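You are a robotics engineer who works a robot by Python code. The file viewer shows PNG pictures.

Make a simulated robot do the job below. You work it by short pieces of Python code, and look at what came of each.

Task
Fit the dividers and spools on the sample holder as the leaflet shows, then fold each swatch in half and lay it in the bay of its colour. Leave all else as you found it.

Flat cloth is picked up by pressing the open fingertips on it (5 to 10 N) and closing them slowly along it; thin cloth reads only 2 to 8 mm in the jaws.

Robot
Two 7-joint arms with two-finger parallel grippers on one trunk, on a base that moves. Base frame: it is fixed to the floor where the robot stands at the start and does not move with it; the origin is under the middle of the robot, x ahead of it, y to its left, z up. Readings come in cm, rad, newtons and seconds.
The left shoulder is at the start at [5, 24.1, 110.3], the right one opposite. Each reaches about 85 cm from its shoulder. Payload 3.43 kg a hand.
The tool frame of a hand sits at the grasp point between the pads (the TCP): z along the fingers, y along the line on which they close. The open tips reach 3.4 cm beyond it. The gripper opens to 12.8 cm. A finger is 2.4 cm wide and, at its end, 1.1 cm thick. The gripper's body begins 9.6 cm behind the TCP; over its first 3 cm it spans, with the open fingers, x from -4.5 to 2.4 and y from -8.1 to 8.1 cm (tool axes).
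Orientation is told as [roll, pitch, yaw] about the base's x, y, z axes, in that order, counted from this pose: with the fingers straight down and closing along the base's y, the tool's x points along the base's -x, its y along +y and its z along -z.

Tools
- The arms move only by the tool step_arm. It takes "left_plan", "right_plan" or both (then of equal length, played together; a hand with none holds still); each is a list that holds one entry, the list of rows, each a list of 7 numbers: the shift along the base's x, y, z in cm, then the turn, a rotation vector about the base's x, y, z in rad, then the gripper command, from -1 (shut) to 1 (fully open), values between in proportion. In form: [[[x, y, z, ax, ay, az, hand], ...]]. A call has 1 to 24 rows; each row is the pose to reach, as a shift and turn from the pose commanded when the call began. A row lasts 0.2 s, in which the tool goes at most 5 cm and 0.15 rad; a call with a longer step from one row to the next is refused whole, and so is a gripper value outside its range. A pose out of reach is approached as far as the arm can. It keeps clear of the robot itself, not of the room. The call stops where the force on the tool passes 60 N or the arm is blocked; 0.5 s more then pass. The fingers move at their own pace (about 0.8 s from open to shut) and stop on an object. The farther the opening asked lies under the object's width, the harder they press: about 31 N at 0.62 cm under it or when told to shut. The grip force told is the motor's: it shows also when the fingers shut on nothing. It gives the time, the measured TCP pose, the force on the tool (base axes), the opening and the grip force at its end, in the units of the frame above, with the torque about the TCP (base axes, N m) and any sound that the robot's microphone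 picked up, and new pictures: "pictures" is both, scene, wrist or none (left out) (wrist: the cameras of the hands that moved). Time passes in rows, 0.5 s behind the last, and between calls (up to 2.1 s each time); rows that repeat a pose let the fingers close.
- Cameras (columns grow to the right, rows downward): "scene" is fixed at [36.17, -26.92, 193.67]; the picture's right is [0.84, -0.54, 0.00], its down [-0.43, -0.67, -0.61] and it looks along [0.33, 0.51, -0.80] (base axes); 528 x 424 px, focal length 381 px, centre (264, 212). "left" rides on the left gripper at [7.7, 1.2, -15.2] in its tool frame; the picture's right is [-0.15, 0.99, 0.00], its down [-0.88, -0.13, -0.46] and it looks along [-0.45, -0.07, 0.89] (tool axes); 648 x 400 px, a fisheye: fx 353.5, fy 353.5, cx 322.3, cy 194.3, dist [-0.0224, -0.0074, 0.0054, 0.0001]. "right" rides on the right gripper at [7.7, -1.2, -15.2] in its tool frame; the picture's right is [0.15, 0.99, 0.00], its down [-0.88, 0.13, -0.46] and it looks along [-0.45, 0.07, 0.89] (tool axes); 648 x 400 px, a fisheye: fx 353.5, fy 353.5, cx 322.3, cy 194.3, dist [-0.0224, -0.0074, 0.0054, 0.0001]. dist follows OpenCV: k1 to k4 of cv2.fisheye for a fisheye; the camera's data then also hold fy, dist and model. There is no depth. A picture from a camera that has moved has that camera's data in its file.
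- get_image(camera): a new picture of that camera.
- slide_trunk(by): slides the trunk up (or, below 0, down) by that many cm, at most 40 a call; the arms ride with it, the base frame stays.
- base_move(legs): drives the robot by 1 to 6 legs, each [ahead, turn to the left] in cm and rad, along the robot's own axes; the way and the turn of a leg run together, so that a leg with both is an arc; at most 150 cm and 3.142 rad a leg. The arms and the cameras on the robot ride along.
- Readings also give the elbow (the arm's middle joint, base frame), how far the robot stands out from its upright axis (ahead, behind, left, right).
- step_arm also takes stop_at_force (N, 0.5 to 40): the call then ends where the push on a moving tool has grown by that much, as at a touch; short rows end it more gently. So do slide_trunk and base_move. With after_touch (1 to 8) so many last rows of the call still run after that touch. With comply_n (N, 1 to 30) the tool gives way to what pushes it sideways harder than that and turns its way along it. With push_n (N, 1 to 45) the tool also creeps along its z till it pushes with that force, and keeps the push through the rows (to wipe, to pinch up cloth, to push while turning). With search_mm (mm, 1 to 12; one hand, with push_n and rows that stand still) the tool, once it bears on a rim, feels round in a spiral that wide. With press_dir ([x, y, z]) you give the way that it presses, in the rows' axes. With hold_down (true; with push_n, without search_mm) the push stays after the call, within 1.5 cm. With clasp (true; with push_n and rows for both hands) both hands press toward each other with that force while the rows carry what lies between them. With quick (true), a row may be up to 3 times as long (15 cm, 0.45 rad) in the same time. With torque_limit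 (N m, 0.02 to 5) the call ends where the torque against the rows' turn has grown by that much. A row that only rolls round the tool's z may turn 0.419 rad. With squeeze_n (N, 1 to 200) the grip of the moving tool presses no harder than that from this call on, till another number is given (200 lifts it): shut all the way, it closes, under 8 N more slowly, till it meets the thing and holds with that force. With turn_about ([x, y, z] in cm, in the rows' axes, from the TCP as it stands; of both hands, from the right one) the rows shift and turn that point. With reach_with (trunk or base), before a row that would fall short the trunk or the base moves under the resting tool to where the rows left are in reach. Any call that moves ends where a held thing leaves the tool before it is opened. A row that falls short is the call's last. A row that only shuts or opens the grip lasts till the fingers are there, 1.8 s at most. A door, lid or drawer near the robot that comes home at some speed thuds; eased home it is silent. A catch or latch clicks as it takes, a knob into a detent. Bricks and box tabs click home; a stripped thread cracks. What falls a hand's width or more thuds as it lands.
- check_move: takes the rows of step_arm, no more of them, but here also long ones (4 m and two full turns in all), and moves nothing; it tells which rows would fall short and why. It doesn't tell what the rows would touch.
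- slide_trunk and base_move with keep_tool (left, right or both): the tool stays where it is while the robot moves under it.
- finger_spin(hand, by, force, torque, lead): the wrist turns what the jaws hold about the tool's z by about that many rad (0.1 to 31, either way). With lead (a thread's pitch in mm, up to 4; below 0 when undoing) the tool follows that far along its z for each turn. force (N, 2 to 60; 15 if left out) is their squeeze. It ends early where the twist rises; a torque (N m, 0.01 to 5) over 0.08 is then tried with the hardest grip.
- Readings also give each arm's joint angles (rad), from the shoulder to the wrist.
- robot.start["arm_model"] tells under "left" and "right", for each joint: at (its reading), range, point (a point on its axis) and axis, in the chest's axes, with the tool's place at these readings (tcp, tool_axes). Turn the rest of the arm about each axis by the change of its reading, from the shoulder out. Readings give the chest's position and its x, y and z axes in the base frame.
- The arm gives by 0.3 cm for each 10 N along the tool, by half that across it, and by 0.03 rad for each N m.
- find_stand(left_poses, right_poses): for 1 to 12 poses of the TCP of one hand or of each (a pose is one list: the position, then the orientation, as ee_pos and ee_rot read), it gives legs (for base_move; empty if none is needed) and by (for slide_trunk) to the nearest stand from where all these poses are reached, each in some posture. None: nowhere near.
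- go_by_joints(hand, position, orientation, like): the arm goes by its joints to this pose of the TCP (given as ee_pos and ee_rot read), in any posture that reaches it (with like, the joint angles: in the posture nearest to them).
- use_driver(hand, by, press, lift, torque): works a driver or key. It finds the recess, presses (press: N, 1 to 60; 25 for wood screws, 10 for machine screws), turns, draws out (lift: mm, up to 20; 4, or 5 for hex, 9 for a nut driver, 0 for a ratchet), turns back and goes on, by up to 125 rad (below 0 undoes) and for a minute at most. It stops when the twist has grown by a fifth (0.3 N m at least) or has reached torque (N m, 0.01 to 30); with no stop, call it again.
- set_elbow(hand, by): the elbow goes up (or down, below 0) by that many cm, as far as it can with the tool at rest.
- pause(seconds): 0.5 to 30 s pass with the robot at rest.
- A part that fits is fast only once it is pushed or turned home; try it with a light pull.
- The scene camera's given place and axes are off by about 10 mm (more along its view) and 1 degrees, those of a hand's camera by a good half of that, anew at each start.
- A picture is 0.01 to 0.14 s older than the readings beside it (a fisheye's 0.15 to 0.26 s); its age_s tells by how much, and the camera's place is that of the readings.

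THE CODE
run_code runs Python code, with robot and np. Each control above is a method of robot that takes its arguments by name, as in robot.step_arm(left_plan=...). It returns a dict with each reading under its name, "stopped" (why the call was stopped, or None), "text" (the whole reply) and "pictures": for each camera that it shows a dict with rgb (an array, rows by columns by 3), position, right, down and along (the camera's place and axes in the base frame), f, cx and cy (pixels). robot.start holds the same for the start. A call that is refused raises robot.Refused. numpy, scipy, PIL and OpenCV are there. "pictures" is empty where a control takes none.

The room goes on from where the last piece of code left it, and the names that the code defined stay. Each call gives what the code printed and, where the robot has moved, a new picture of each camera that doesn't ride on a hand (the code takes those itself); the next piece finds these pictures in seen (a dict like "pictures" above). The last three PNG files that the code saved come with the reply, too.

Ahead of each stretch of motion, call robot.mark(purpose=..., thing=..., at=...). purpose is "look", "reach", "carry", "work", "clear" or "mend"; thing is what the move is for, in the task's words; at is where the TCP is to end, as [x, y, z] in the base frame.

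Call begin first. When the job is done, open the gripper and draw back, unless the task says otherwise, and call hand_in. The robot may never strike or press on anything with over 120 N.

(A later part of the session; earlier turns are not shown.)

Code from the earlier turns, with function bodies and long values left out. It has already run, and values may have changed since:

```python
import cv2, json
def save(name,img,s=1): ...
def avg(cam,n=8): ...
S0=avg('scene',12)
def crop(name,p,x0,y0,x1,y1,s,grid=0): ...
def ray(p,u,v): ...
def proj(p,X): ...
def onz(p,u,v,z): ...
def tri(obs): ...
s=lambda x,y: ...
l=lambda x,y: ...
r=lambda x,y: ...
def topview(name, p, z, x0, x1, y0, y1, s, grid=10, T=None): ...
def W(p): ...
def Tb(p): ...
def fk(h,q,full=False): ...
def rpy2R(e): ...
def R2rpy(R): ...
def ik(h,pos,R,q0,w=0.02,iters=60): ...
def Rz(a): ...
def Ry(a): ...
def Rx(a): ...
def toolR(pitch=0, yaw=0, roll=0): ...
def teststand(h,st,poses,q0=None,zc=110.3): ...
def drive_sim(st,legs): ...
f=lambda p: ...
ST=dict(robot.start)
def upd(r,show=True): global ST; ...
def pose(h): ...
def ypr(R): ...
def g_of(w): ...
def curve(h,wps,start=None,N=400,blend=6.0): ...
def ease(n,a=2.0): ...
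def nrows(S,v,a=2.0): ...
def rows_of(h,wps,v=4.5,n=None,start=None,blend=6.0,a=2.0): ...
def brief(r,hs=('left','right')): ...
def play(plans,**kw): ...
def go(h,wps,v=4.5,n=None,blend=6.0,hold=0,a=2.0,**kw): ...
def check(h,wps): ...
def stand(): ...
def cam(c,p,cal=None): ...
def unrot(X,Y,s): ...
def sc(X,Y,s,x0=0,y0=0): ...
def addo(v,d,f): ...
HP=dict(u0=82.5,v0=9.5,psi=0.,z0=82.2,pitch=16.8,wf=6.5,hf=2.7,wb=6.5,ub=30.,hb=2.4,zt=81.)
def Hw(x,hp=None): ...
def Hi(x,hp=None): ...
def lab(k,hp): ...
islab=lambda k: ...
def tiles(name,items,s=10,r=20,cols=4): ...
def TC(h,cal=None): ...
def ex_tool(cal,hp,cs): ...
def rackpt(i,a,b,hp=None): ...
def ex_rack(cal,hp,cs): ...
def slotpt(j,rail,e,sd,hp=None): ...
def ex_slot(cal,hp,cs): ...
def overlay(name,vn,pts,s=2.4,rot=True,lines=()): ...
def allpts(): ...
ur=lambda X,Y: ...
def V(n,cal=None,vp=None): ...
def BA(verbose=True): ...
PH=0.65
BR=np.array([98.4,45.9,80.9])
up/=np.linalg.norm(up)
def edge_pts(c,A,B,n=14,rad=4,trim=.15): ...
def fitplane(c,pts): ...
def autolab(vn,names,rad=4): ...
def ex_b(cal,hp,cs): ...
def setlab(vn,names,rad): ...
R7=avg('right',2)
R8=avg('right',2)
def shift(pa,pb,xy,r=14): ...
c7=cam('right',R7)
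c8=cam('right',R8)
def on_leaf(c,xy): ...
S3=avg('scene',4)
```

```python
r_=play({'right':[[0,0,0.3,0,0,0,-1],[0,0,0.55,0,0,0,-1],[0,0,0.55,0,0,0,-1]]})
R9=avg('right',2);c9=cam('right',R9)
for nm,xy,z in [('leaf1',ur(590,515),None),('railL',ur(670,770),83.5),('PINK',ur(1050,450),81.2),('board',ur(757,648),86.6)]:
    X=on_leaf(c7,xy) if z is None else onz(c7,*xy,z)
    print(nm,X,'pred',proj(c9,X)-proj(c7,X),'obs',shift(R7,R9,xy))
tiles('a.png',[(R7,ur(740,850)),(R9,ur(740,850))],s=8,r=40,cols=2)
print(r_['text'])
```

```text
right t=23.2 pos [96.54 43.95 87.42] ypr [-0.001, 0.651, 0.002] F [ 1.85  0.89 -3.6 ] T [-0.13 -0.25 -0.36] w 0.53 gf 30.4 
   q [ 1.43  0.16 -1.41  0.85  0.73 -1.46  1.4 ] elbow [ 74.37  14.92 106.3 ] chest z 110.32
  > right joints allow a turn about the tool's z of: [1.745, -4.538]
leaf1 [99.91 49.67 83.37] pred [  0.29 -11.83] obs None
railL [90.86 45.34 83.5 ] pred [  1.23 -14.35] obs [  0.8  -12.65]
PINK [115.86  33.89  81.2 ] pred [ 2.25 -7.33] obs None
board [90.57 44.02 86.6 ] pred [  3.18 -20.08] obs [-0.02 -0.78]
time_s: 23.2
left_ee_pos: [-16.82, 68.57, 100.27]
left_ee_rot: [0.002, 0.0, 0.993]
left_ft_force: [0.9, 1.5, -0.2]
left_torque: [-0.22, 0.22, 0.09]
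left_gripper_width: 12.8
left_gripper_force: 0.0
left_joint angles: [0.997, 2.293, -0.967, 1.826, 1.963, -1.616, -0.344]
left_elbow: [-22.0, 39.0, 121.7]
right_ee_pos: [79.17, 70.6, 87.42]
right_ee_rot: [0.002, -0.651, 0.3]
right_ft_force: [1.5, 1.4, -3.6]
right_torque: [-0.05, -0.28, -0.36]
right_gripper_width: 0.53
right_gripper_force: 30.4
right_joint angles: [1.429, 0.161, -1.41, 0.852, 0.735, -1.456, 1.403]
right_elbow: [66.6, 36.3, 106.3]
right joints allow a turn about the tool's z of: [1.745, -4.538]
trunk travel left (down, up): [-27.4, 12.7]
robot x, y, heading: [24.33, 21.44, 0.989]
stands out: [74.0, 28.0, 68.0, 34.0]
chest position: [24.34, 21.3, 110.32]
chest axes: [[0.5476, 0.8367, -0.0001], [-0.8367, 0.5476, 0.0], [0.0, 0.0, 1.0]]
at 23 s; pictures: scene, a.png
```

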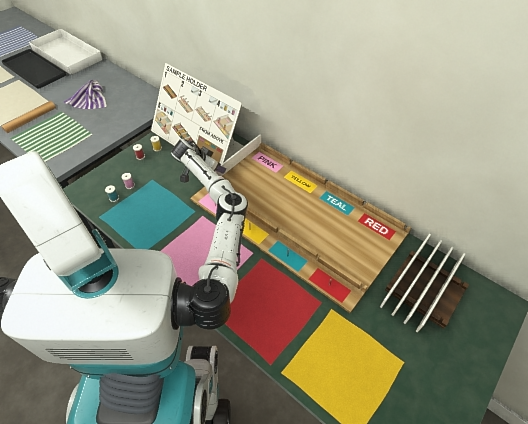

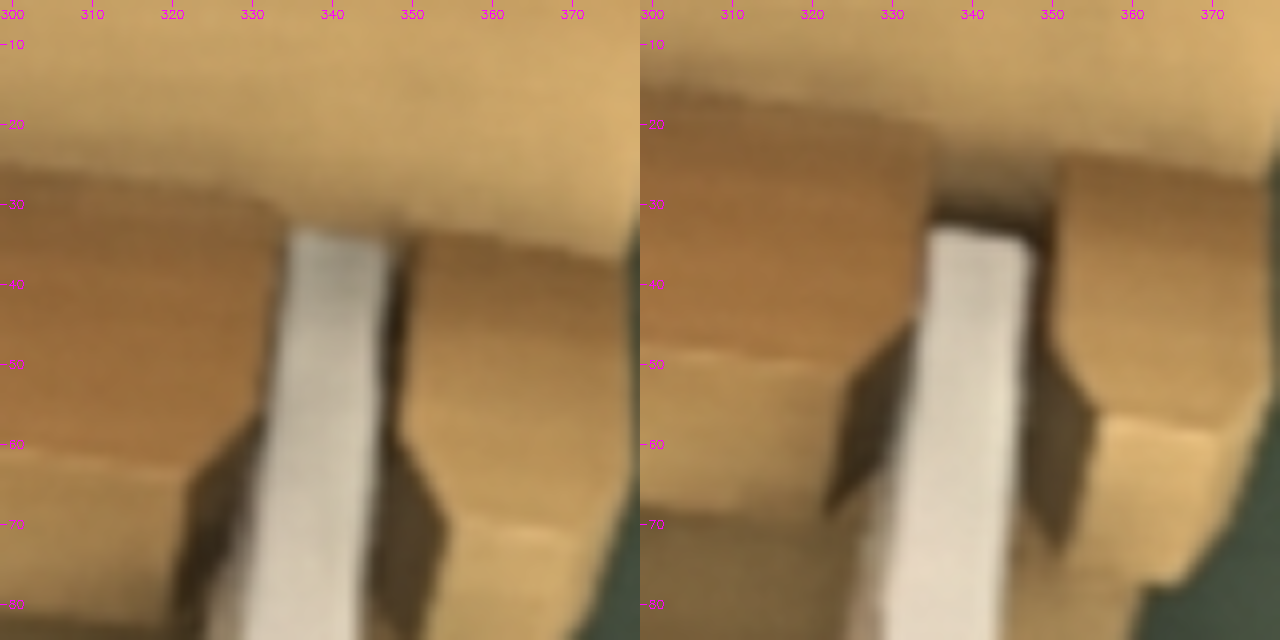

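```python
robot.mark(purpose='work',thing='press first divider home again',at=[float(v) for v in W([96.6,43.95,86.5])])
p,_=pose('right')
dz=[1.0,1.8,1.8,0.9,0,-0.6,-0.9]
rv=W([0,0.006,0])   # far end a little down
rw=[[0,0,z,*map(float,rv*min(1,(i+1)/4)),-1] for i,z in enumerate(dz)]
r_=play({'right':rw})
r_=play({'right':[[0,0,0,0,0,0,-1]]*7},push_n=30,press_dir=[0,0,-1])
R9=avg('right',2)
overlay('a.png',cam('right',R9),allpts()+[Hw([HP['su'],2*HP['pitch'],z]) for z in (0,5.45)])
S3=avg('scene',4)
cS=cam('scene',S3)
tiles('b.png',[(S3,(256,146),[proj(cS,Hw([HP['sb']+HP['sd'],2*HP['pitch'],z])) for z in(2.3,5.45)]),(S0,(256,146))],s=14,r=22,cols=2)
```

```text
right t=25.5 pos [96.54 43.95 86.56] ypr [0.003, 0.651, -0.004] F [2.35 1.16 0.2 ] T [ 0.16 -0.09 -0.09] w 0.53 gf 30.8 
   q [ 1.41  0.15 -1.4   0.84  0.72 -1.45  1.4 ] elbow [ 74.18  14.98 105.7 ] chest z 110.32
  > right joints allow a turn about the tool's z of: [1.745, -4.538]
right t=27.2 pos [96.51 43.98 86.24] ypr [-0.002, 0.663, 0.002] F [ 1.95 -1.13 26.8 ] T [-0.22  0.1  -0.27] w 0.55 gf 30.9 
   q [ 1.4   0.15 -1.4   0.83  0.7  -1.44  1.41] elbow [ 74.02  15.14 105.3 ] chest z 110.32
  > left_mean force: [1.3, 1.96, -0.19]
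  > right_mean force: [2.59, 1.03, 20.37]
  > right joints allow a turn about the tool's z of: [1.745, -4.538]
at 27 s; pictures: scene, a.png, b.png
```

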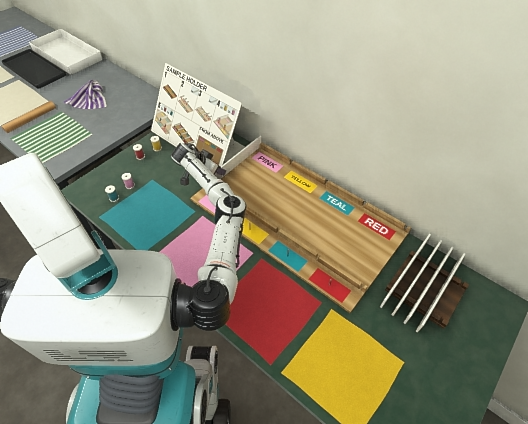

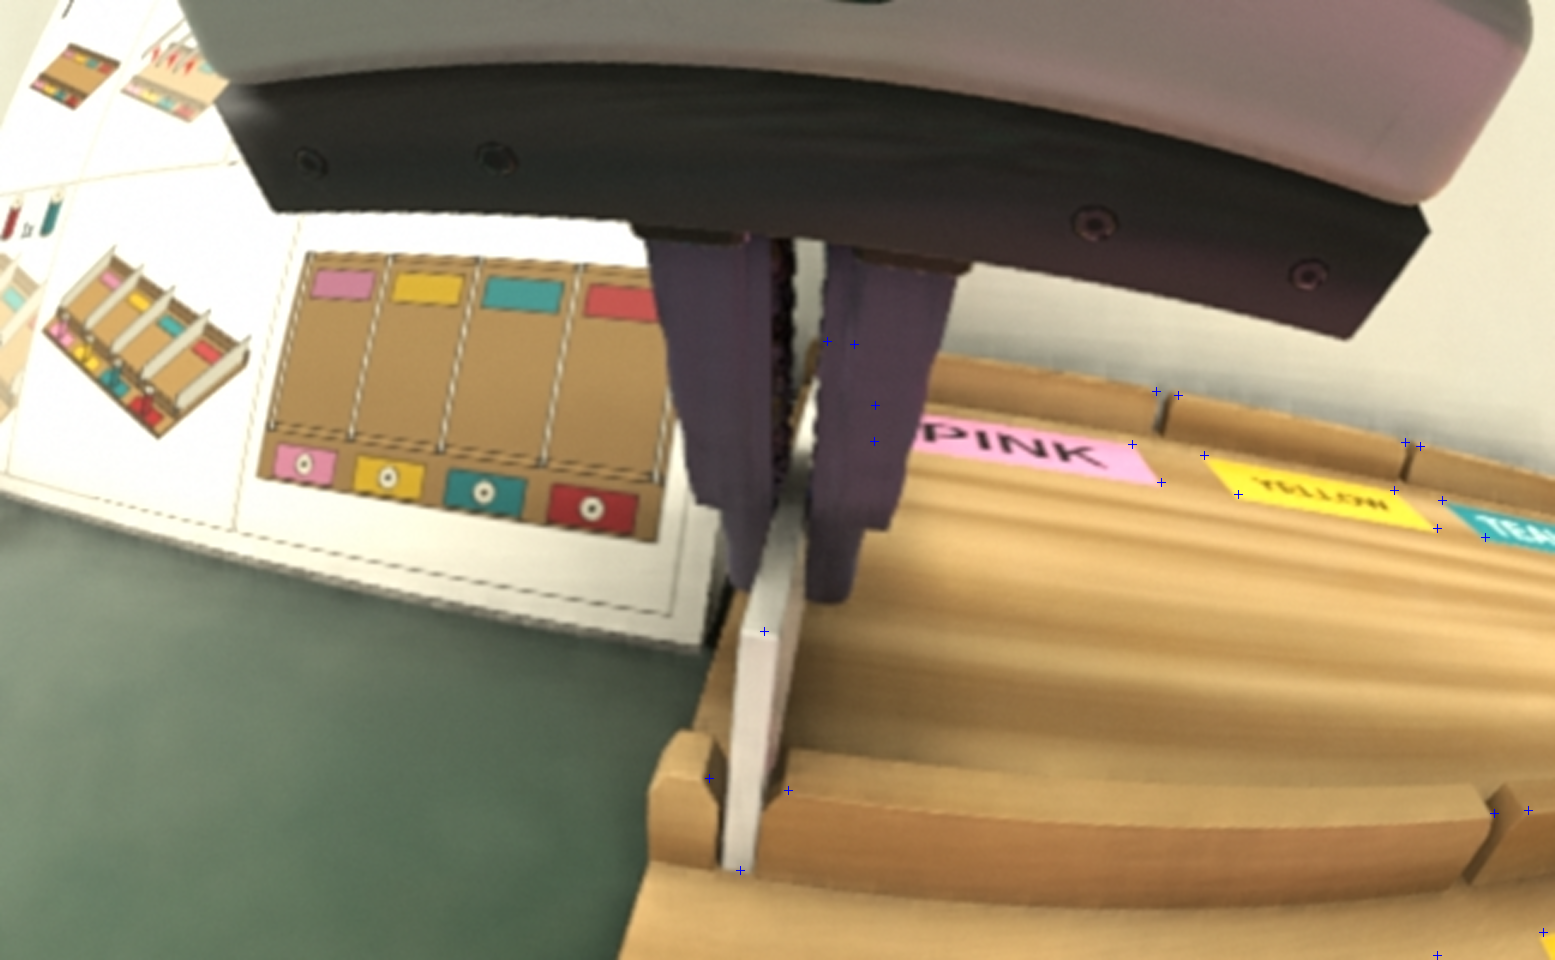

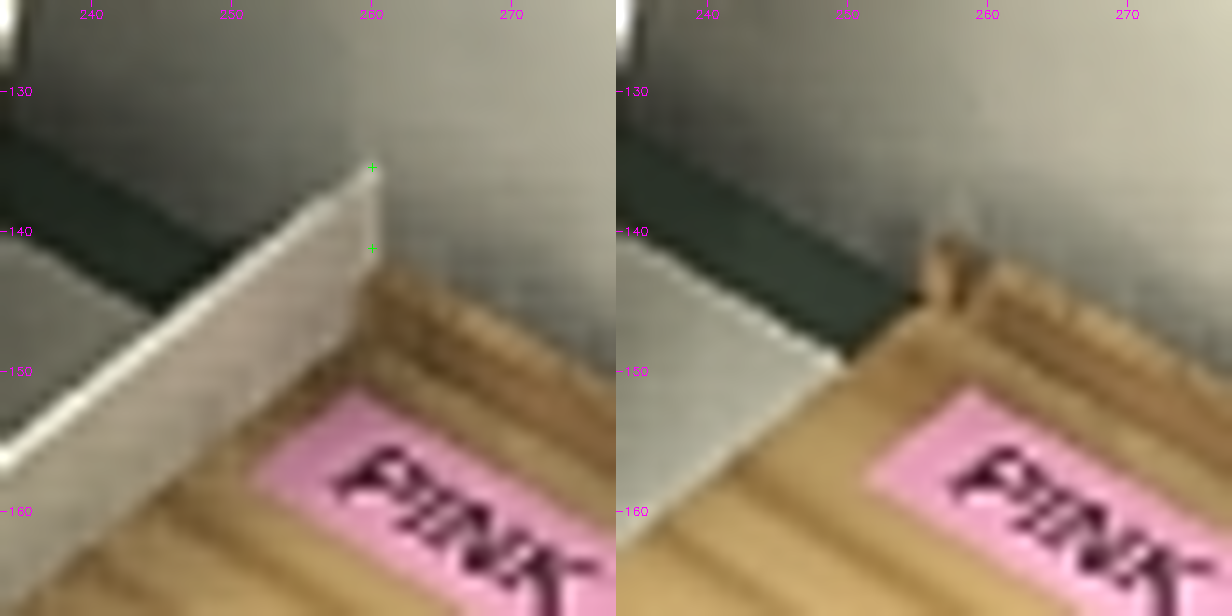

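```python
robot.mark(purpose='work',thing='try first divider with a light pull',at=[float(v) for v in W([96.5,43.95,86.6])])
r_=play({'right':[[0,0,z,0,0,0,-1] for z in (0.8,1.6,2.1,2.3,2.3,2.3)]})
R10=avg('right',2)
tiles('a.png',[(R9,ur(740,850)),(R10,ur(740,850))],s=8,r=40,cols=2)
```

```text
right t=28.5 pos [96.5  43.96 86.72] ypr [0.003, 0.642, -0.003] F [ 2.06  1.24 -2.9 ] T [ 0.08  0.04 -0.32] w 0.53 gf 30.6 
   q [ 1.41  0.15 -1.38  0.84  0.71 -1.46  1.39] elbow [ 74.11  15.11 105.7 ] chest z 110.31
  > left_mean force: [1.11, 1.21, 0.17]
  > right_mean force: [1.68, 1.93, -2.78]
  > right joints allow a turn about the tool's z of: [1.745, -4.538]
at 29 s; pictures: scene, a.png
```

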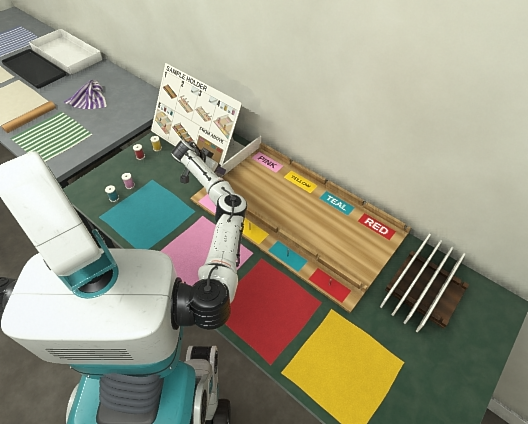

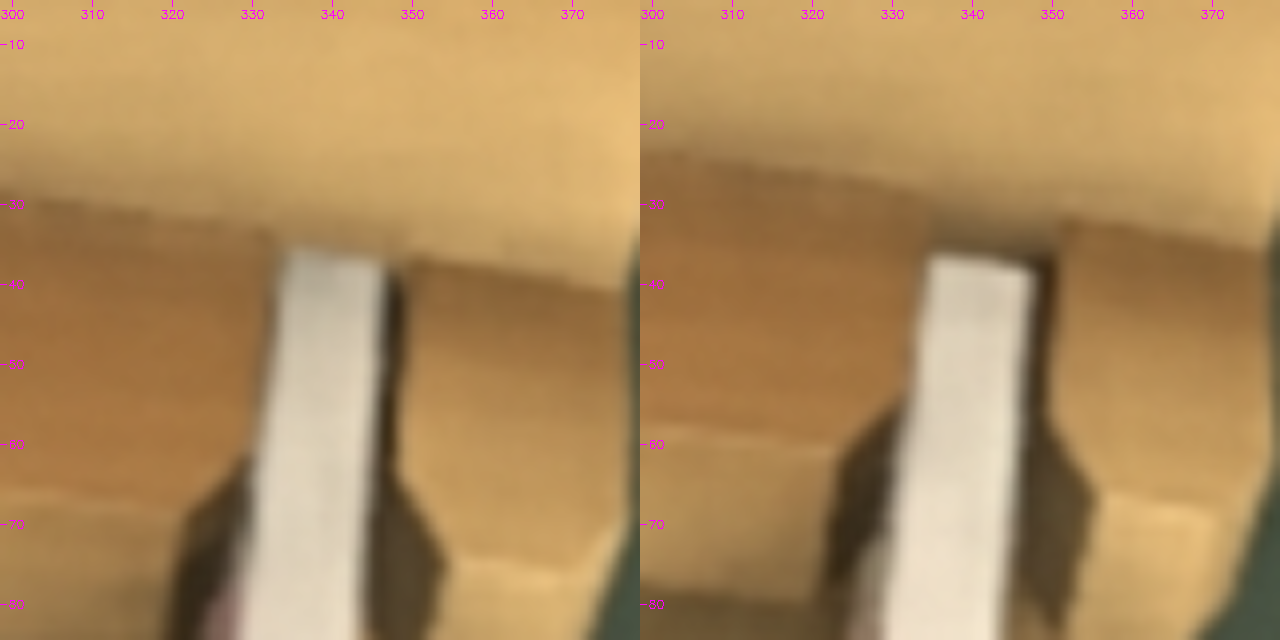

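```python
robot.mark(purpose='work',thing='seat first divider',at=[float(v) for v in W([96.55,43.95,86.25])])
rw=rows_of('right',[([96.55,43.95,86.15],toolR(0.655),None)],n=2,a=1)
rw+=[rw[-1][:6]+[g_of(1.9)]]
r_=play({'right':rw})
robot.mark(purpose='clear',thing='first divider',at=[float(v) for v in W([92.5,43.9,94])])
def rackv(i): return -48.04+(4-i)*3.99
robot.mark(purpose='reach',thing='second divider',at=[float(v) for v in W([95.6,rackv(3),86.25])])
wps=[([92.5,43.9,94.5],toolR(PH),g_of(1.9)),([91,0,96],toolR(PH),g_of(2.9)),([92,rackv(3),93],toolR(PH),g_of(2.9))]
rw=rows_of('right',wps,v=4.8,blend=[3.5,20]);print(len(rw))
r_=play({'right':rw})
R11=avg('right',2)
overlay('a.png',cam('right',R11),allpts())
```

```text
right t=29.6 pos [96.56 43.88 86.19] ypr [-0.003, 0.656, 0.002] F [ 1.74  1.55 -1.1 ] T [-0.26  0.02 -0.52] w 1.94 gf 0.1 
   q [ 1.4   0.16 -1.39  0.85  0.7  -1.45  1.41] elbow [ 74.15  14.89 105.3 ] chest z 110.32
  > right joints allow a turn about the tool's z of: [1.745, -4.538]
22
right t=34.5 pos [ 92.02 -43.93  92.91] ypr [-0.004, 0.653, 0.004] F [ 1.96  2.95 -2.1 ] T [-0.35 -0.16 -0.44] w 2.84 gf 0.1 
   q [ 1.56  2.3  -1.53  1.31  1.78 -0.99 -0.35] elbow [ 49.56 -33.29 110.6 ] chest z 110.29
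  > right joints allow a turn about the tool's z of: [3.84, -2.618]
at 34 s; pictures: scene, a.png
```

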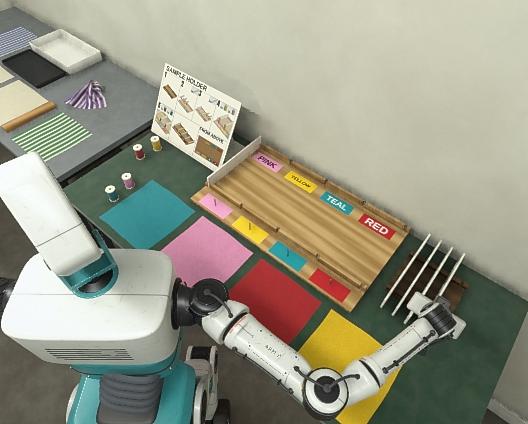

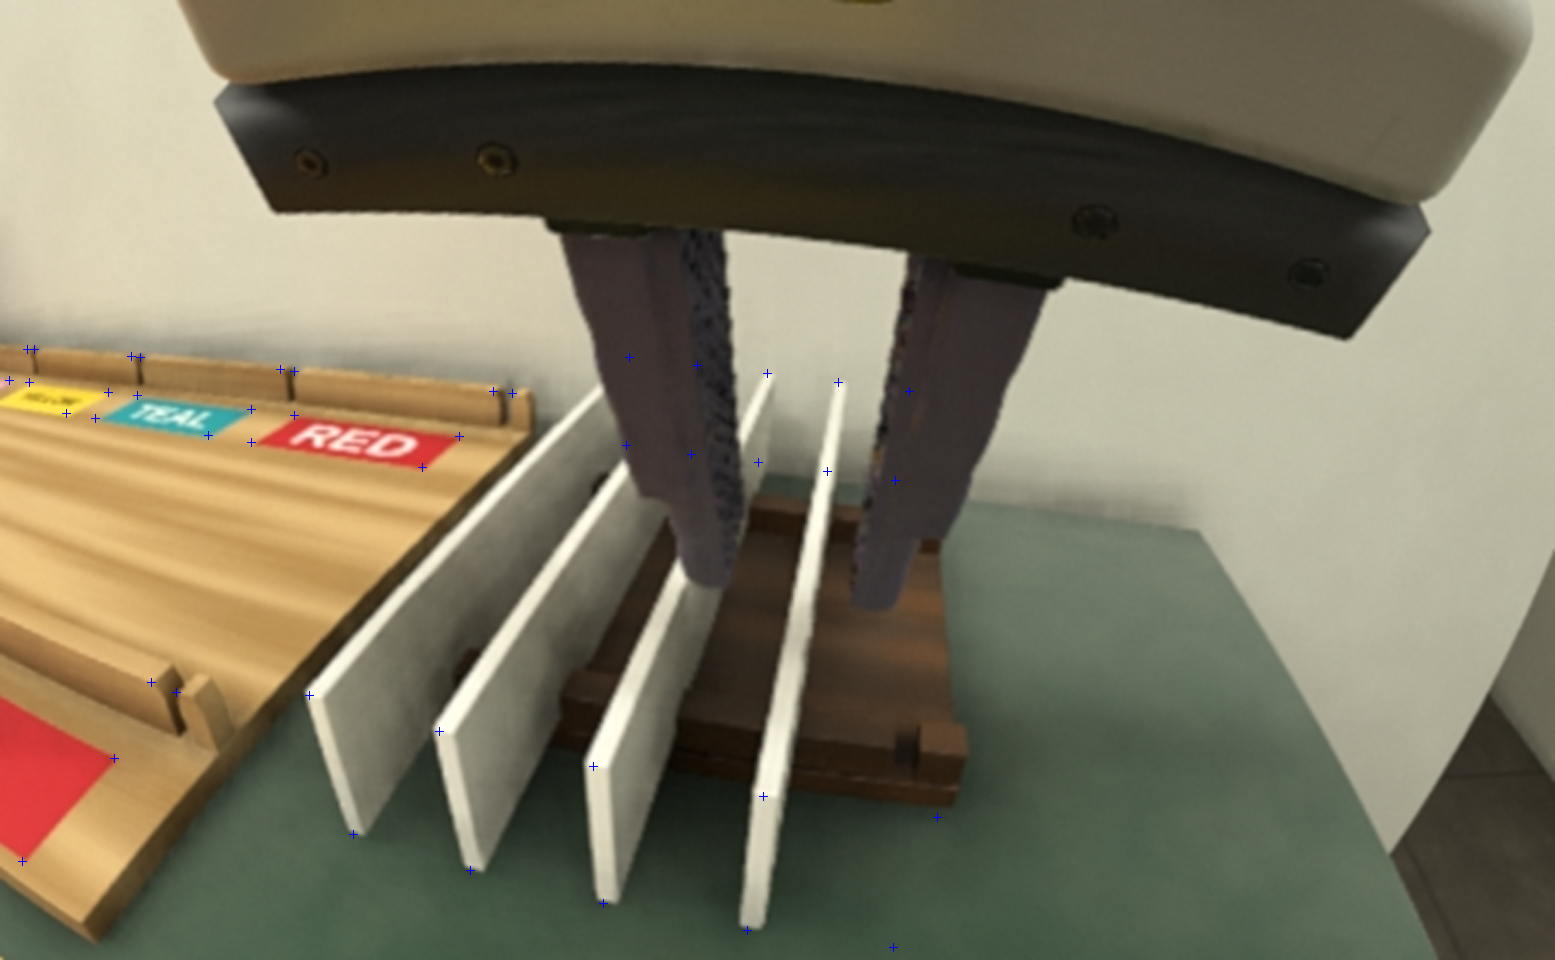

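```python
def slotv(j): return float(slotpt(j,'f',0,0)[1])
def pick_div(i,name):
    G=np.array([95.6,rackv(i),86.25])
    robot.mark(purpose='reach',thing=name,at=[float(v) for v in W(G)])
    rw=rows_of('right',[(G,toolR(PH),None)],v=3.0); rw+=[rw[-1][:6]+[-1.0]]
    r=play({'right':rw}); assert not r['stopped'] and 0.4<ST['right_gripper_width']<0.7
    return pose('right')
def carry_div(i,j,name,gp):
    du=gp[0][0]-95.58; pit=ypr(gp[1])[1]
    T=np.array([96.58+du,slotv(j),89.8])
    robot.mark(purpose='carry',thing=name,at=[float(v) for v in W(T-[0,0,3.3])])
    zc=95.0
    wps=[([95.3,rackv(i),zc],toolR(pit),None),([95.6,T[1],zc-(1.5 if j<4 else 0)],toolR(pit),None),(T,toolR(pit),None)]
    rw=rows_of('right',wps,v=4.6,blend=[3,4]); rw+=[rw[-1]]
    r=play({'right':rw}); assert not r['stopped']
    p=avg('right',2); overlay('a.png',cam('right',p),allpts()); return T,pit
gp=pick_div(3,'second divider')
T,pit=carry_div(3,1,'second divider to the second slot',gp)
```

```text
right t=36.3 pos [ 95.6  -44.07  86.37] ypr [0.006, 0.651, -0.01] F [ 2.97  3.16 -0.9 ] T [-0.3   0.06 -0.21] w 0.53 gf 31.3 
   q [ 1.68  2.17 -1.74  1.17  1.78 -0.86 -0.41] elbow [ 53.44 -32.92 108.1 ] chest z 110.29
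  > right joints allow a turn about the tool's z of: [3.84, -2.618]
right t=40.8 pos [96.51 26.88 89.75] ypr [-0.001, 0.651, 0.009] F [ 1.88  0.99 -0.8 ] T [ 0.04  0.17 -0.15] w 0.53 gf 30.6 
   q [ 1.36  0.77 -1.33  1.65  0.78 -1.63  1.49] elbow [ 79.45  -3.1  105.7 ] chest z 110.17
  > right joints allow a turn about the tool's z of: [2.618, -4.712]
at 41 s; pictures: scene, a.png
```

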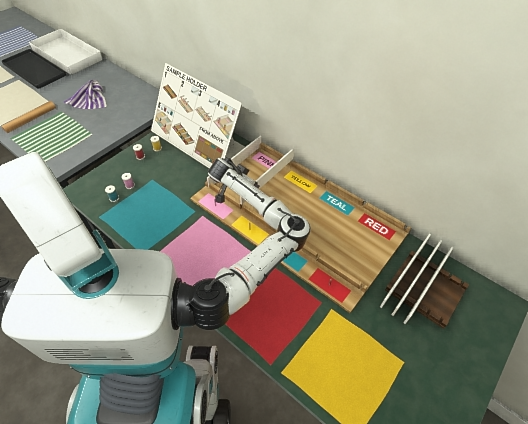

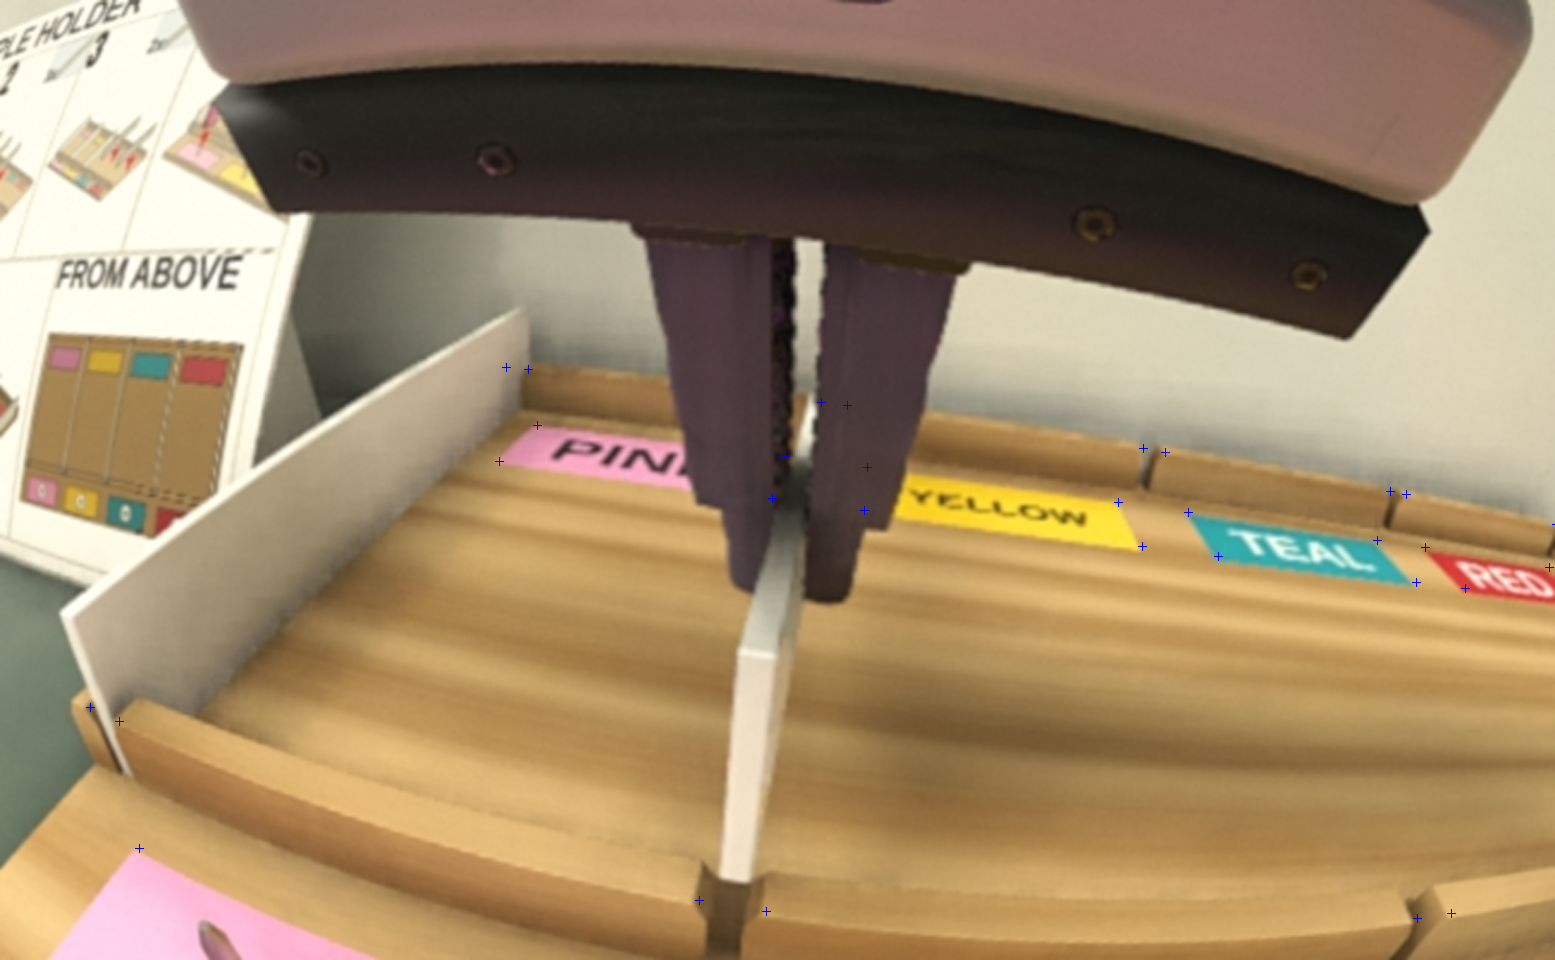

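```python
def seat_div(T,pit,gp,name):
    zs=gp[0][2]+0.22
    robot.mark(purpose='work',thing='press '+name+' into its slots',at=[float(v) for v in W([T[0],T[1],zs])])
    r=go('right',[([T[0],T[1],zs-1.0],toolR(pit,0.001),None)],v=0.5,a=1,stop_at_force=9)
    z=pose('right')[0][2]; print('seat',z,zs)
    return abs(z-zs)<0.25
def leave_div(T,name,nxt=None,nname=None):
    p,Rr=pose('right')
    robot.mark(purpose='clear',thing=name,at=[float(v) for v in W([93,T[1],94])])
    pre=[[0,0,0.3,0,0,0,g_of(2.9)]]
    play({'right':[[0,0,0,0,0,0,g_of(2.9)]]})
    if nxt is None: return
    robot.mark(purpose='reach',thing=nname,at=[float(v) for v in W([95.6,rackv(nxt),86.25])])
    wps=[([93,T[1],94.5],toolR(PH),None),([92.3,rackv(nxt),93],toolR(PH),None)]
    rw=rows_of('right',wps,v=4.7,blend=[4]); rw+=[rw[-1]]
    play({'right':rw}); overlay('a.png',cam('right',avg('right',1)),allpts())
ok=seat_div(T,pit,gp,'second divider')
overlay('b.png',cam('right',avg('right',1)),allpts())
if ok: leave_div(T,'second divider',2,'third divider')
```

```text
STOPPED: stopped in row 9 (right hand): the force on the tool changed by as much as was asked; the commanded pose now lies on the row's line, as far along as the tool got
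right t=43.2 pos [96.65 26.95 86.57] ypr [-0.003, 0.653, 0.004] F [1.75 0.92 1.7 ] T [-0.07  0.2  -0.11] w 0.53 gf 30.8 
   q [ 1.3   0.76 -1.35  1.63  0.73 -1.58  1.51] elbow [ 79.29  -2.94 104.2 ] chest z 110.16
  > right joints allow a turn about the tool's z of: [2.618, -4.887]
  > stopped in row 9 (right hand): the force on the tool changed by as much as was asked; the commanded pose now lies on the row's line, as far along as the tool got
seat 86.57 86.59
right t=44.5 pos [96.65 26.9  86.48] ypr [0.001, 0.646, -0.004] F [ 2.49  1.95 -1.3 ] T [-0.24  0.18 -0.38] w 2.93 gf 0.1 
   q [ 1.3   0.76 -1.34  1.62  0.73 -1.59  1.51] elbow [ 79.29  -2.94 104.3 ] chest z 110.17
  > left_mean force: [1.29, 1.83, 1.57]
  > right_mean force: [1.82, 1.74, -0.21]
  > right joints allow a turn about the tool's z of: [2.618, -4.887]
right t=48.6 pos [ 92.32 -39.98  93.01] ypr [-0.001, 0.656, -0.003] F [ 1.49  1.42 -0.8 ] T [-0.17  0.04 -0.26] w 2.93 gf 0.1 
   q [ 1.48  2.33 -1.53  1.49  1.75 -0.91 -0.19] elbow [ 48.61 -33.31 112.1 ] chest z 110.25
  > right joints allow a turn about the tool's z of: [3.665, -2.793]
at 49 s; pictures: scene, b.png, a.png
```

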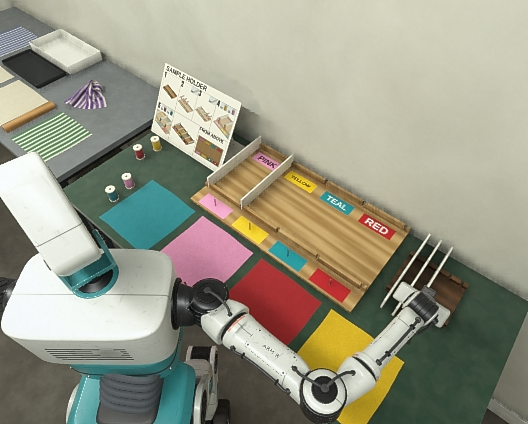

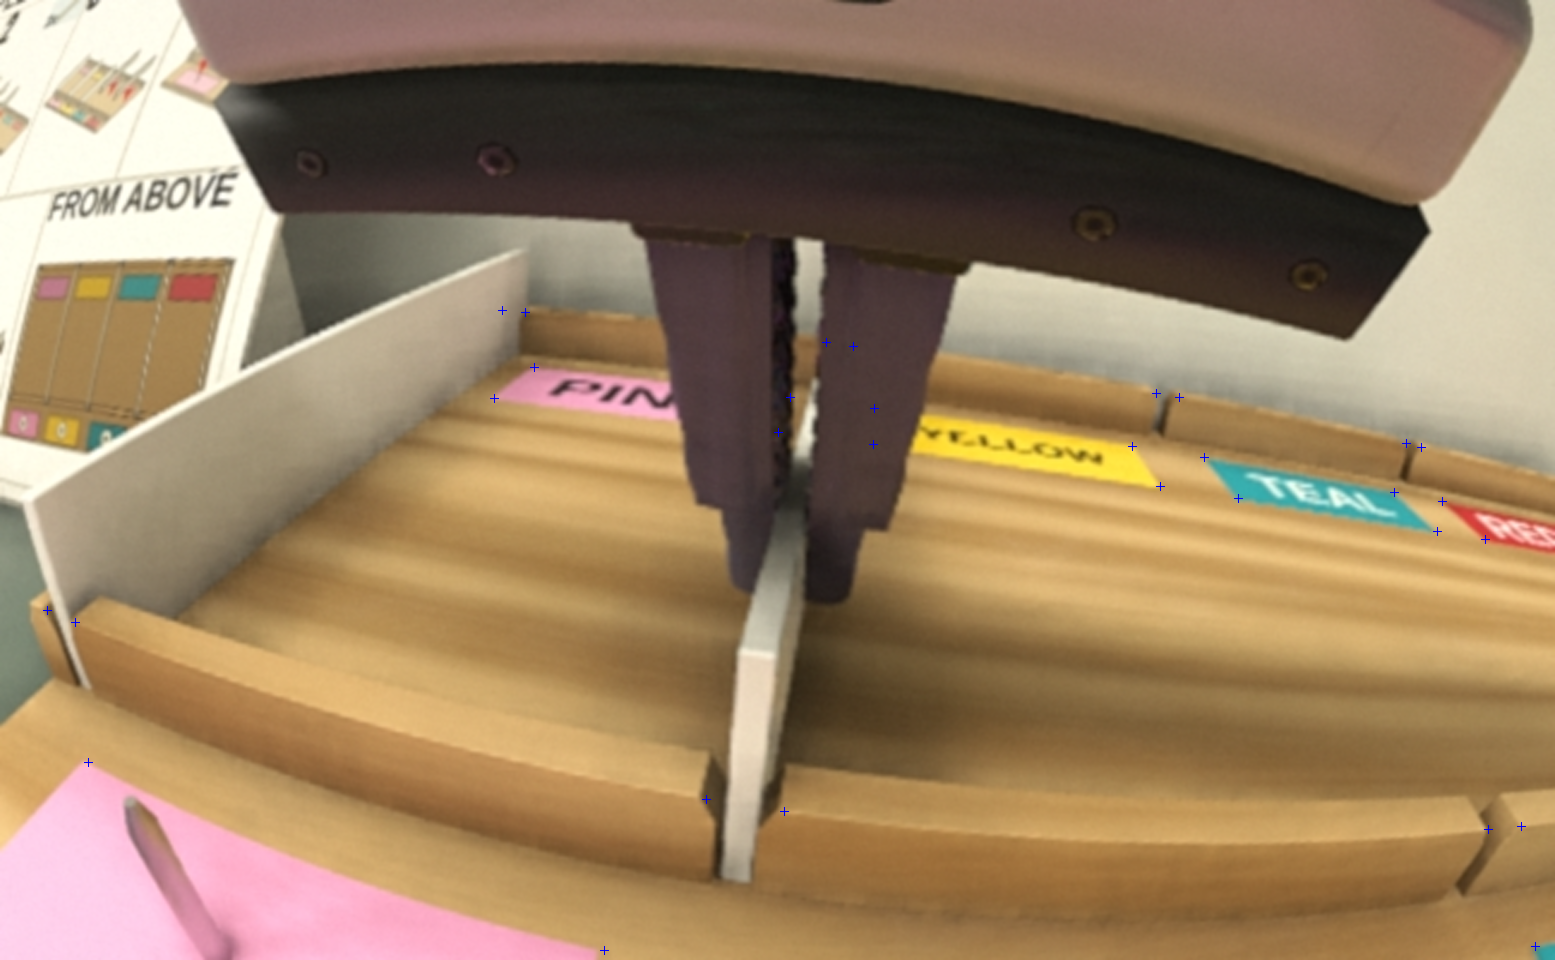

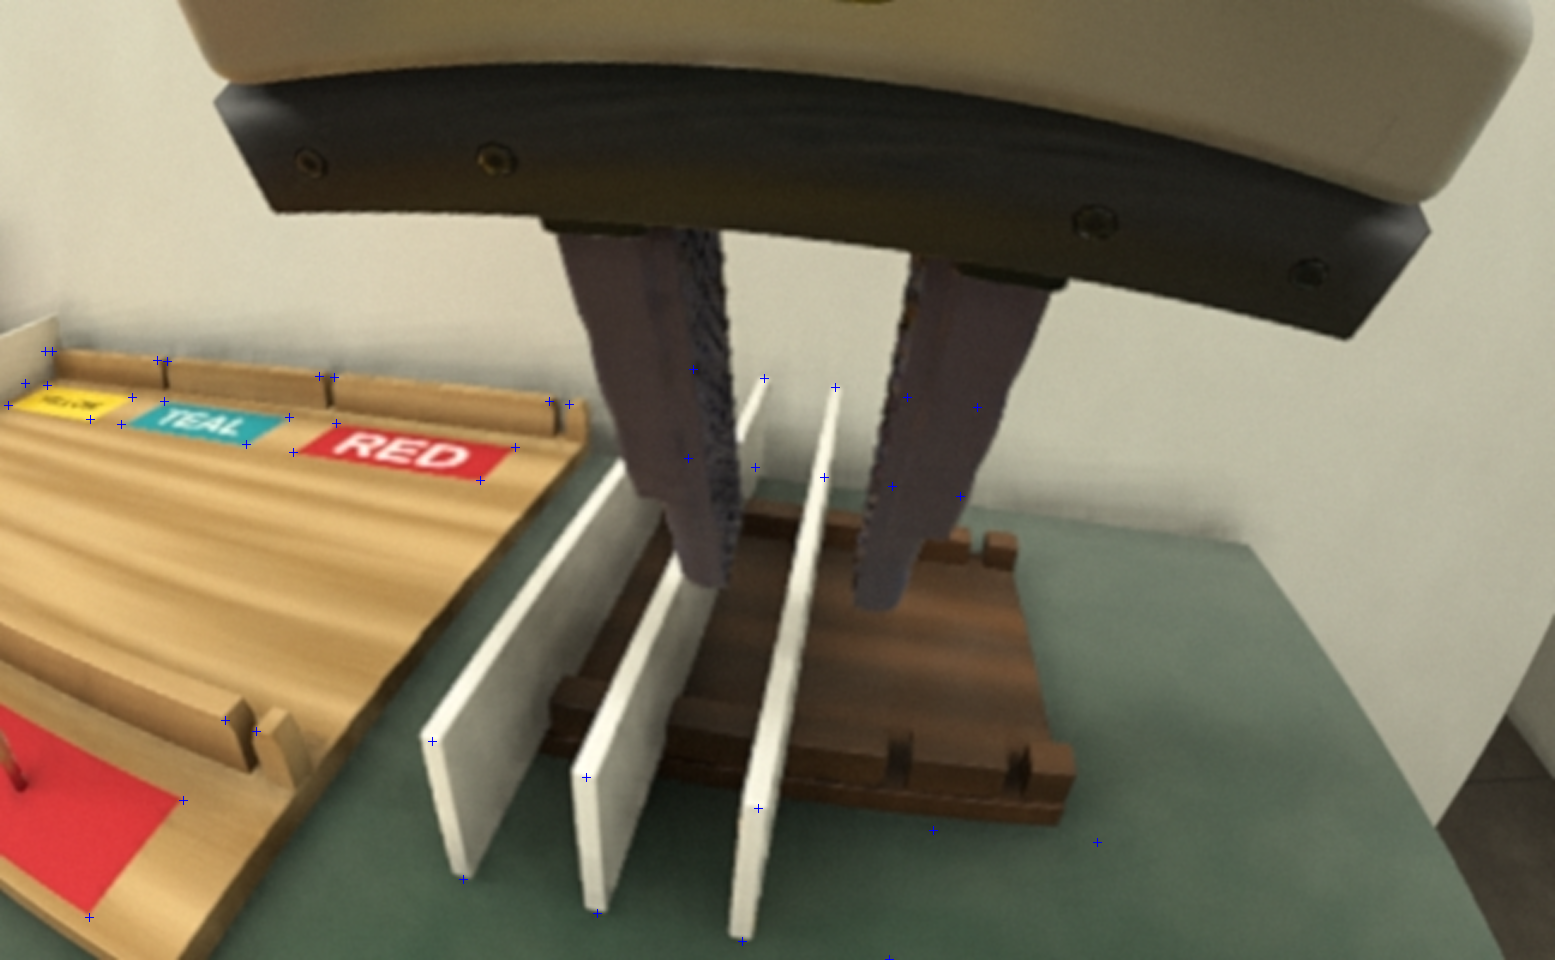

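```python
def leave_div(T,name,nxt=None,nname=None):
    robot.mark(purpose='clear',thing=name,at=[float(v) for v in W([93,T[1],94])])
    play({'right':[[0,0,0,0,0,0,g_of(2.9)]]})
    if nxt is None: return
    robot.mark(purpose='reach',thing=nname,at=[float(v) for v in W([95.6,rackv(nxt),86.25])])
    wps=[([93,T[1],94.5],toolR(PH),None),([92.3,rackv(nxt),93],toolR(PH),None)]
    rw=rows_of('right',wps,v=4.7,blend=[4])
    play({'right':rw}); overlay('a.png',cam('right',avg('right',1)),allpts())
gp=pick_div(2,'third divider')
T,pit=carry_div(2,2,'third divider to the middle slot',gp)
```

```text
right t=50.5 pos [ 95.63 -40.1   86.35] ypr [-0.006, 0.651, 0.005] F [ 1.7   1.77 -1.3 ] T [-0.11 -0.15 -0.42] w 0.53 gf 31.0 
   q [ 1.58  2.2  -1.74  1.35  1.75 -0.78 -0.24] elbow [ 52.43 -33.14 109.8 ] chest z 110.25
  > right joints allow a turn about the tool's z of: [3.84, -2.793]
right t=53.9 pos [96.6   9.9  89.69] ypr [0.004, 0.649, 0.0] F [ 1.49  1.42 -2.6 ] T [-0.24 -0.01 -0.2 ] w 0.53 gf 30.8 
   q [ 1.17  1.31 -1.17  2.02  0.85 -1.49  1.38] elbow [ 74.66 -19.2  107.1 ] chest z 110.23
  > right joints allow a turn about the tool's z of: [1.571, -4.363]
at 54 s; pictures: scene, a.png
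```

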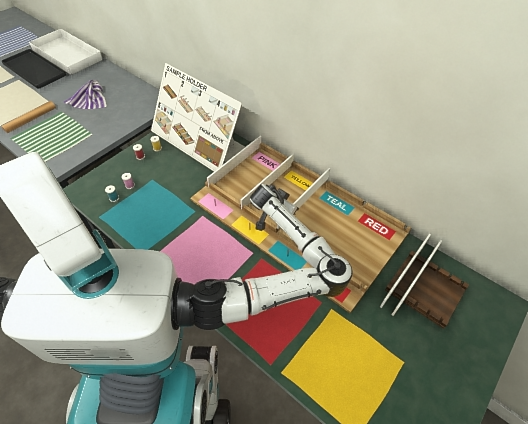

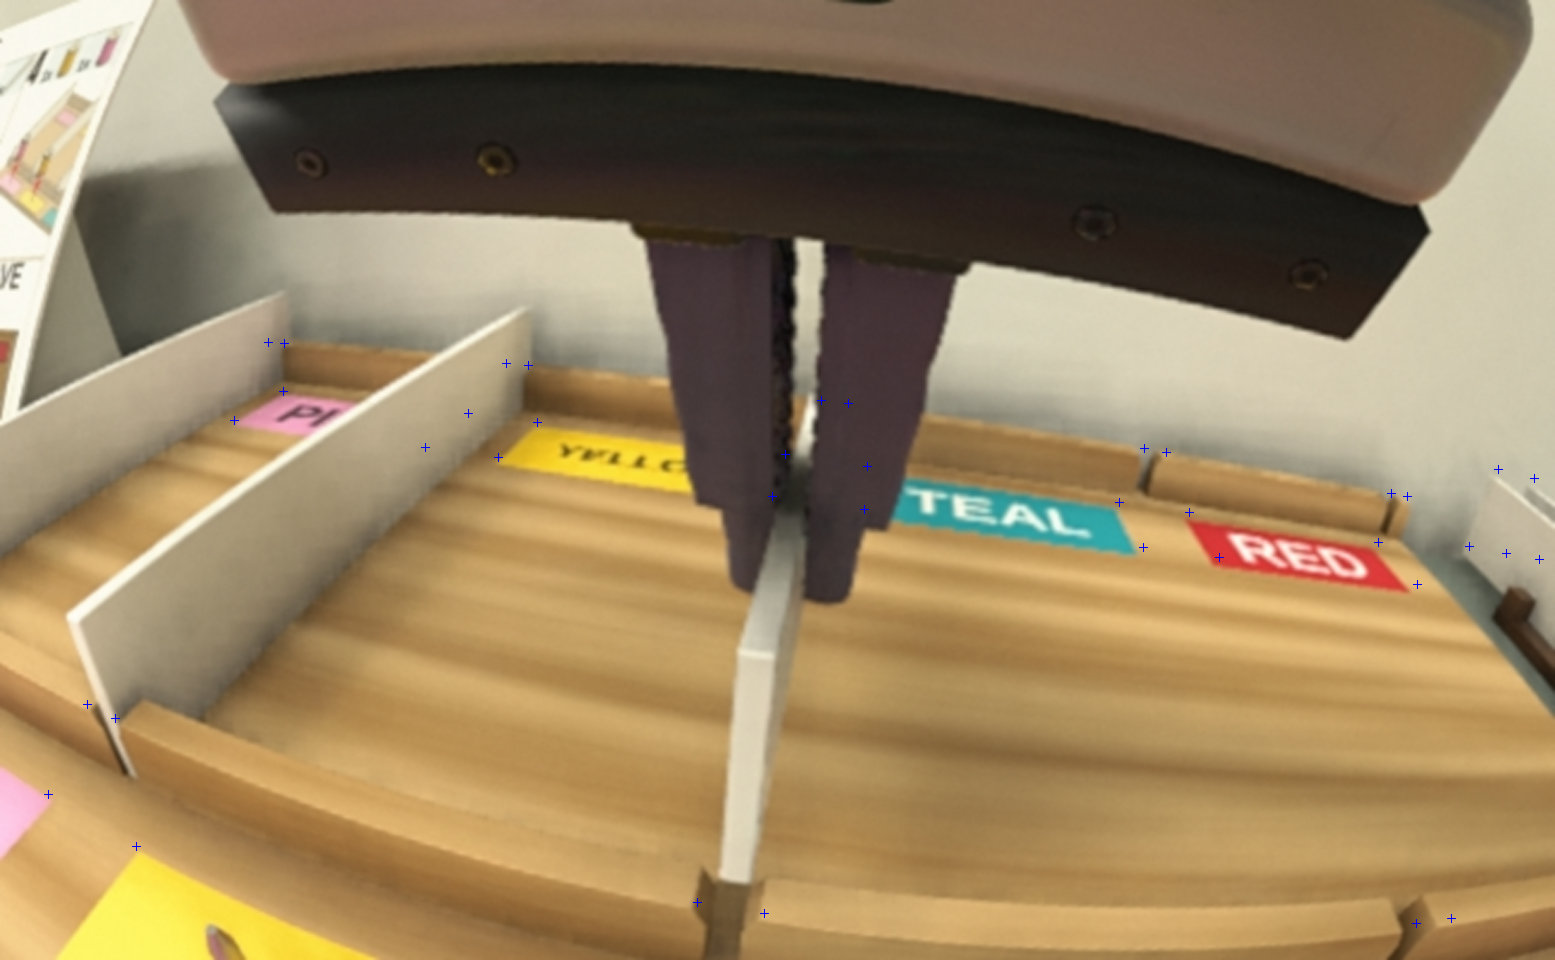

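```python
ok=seat_div(T,pit,gp,'third divider')
overlay('b.png',cam('right',avg('right',1)),allpts())
if ok:
    leave_div(T,'third divider',1,'fourth divider')
    gp=pick_div(1,'fourth divider')
    T,pit=carry_div(1,3,'fourth divider to the fourth slot',gp)
```

```text
STOPPED: stopped in row 9 (right hand): the force on the tool changed by as much as was asked; the commanded pose now lies on the row's line, as far along as the tool got
right t=56.3 pos [96.67  9.96 86.55] ypr [0.004, 0.653, -0.005] F [ 1.62  2.53 -0.2 ] T [-0.24  0.12 -0.27] w 0.53 gf 30.8 
   q [ 1.16  1.31 -1.26  2.01  0.79 -1.43  1.44] elbow [ 74.72 -19.01 106.7 ] chest z 110.09
  > right joints allow a turn about the tool's z of: [1.571, -4.538]
  > stopped in row 9 (right hand): the force on the tool changed by as much as was asked; the commanded pose now lies on the row's line, as far along as the tool got
seat 86.55 86.57
right t=57.0 pos [96.57  9.87 86.42] ypr [0.004, 0.651, -0.005] F [ 1.91  1.08 -0.5 ] T [-0.09  0.06 -0.28] w 2.93 gf 0.0 
   q [ 1.15  1.31 -1.26  2.01  0.79 -1.43  1.44] elbow [ 74.69 -19.1  106.7 ] chest z 110.1
  > left_mean force: [0.31, 1.91, 0.78]
  > right_mean force: [1.47, 2.27, 0.22]
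  > right joints allow a turn about the tool's z of: [1.571, -4.538]
right t=60.2 pos [ 92.31 -36.05  93.06] ypr [-0.006, 0.648, 0.003] F [ 2.02  1.78 -1.2 ] T [-0.29  0.04 -0.34] w 2.93 gf 0.0 
   q [ 1.41  2.35 -1.51  1.63  1.7  -0.86 -0.04] elbow [ 48.23 -33.19 113.4 ] chest z 110.08
  > right joints allow a turn about the tool's z of: [3.665, -2.967]
right t=62.1 pos [ 95.65 -36.02  86.29] ypr [0.006, 0.651, -0.004] F [ 1.6   0.76 -0.3 ] T [-0.22  0.   -0.28] w 0.53 gf 30.6 
   q [ 1.48  2.22 -1.72  1.51  1.67 -0.7  -0.05] elbow [ 52.12 -33.14 111.4 ] chest z 110.08
  > right joints allow a turn about the tool's z of: [3.665, -2.967]
right t=64.6 pos [96.62 -7.07 89.74] ypr [-0.004, 0.649, 0.007] F [ 2.1   1.02 -1.5 ] T [-0.06  0.23 -0.15] w 0.53 gf 31.1 
   q [ 1.17  1.87 -1.31  2.09  1.02 -1.06  1.13] elbow [ 63.02 -29.72 113.4 ] chest z 110.13
  > right joints allow a turn about the tool's z of: [1.92, -5.411]
at 65 s; pictures: scene, b.png, a.png
```

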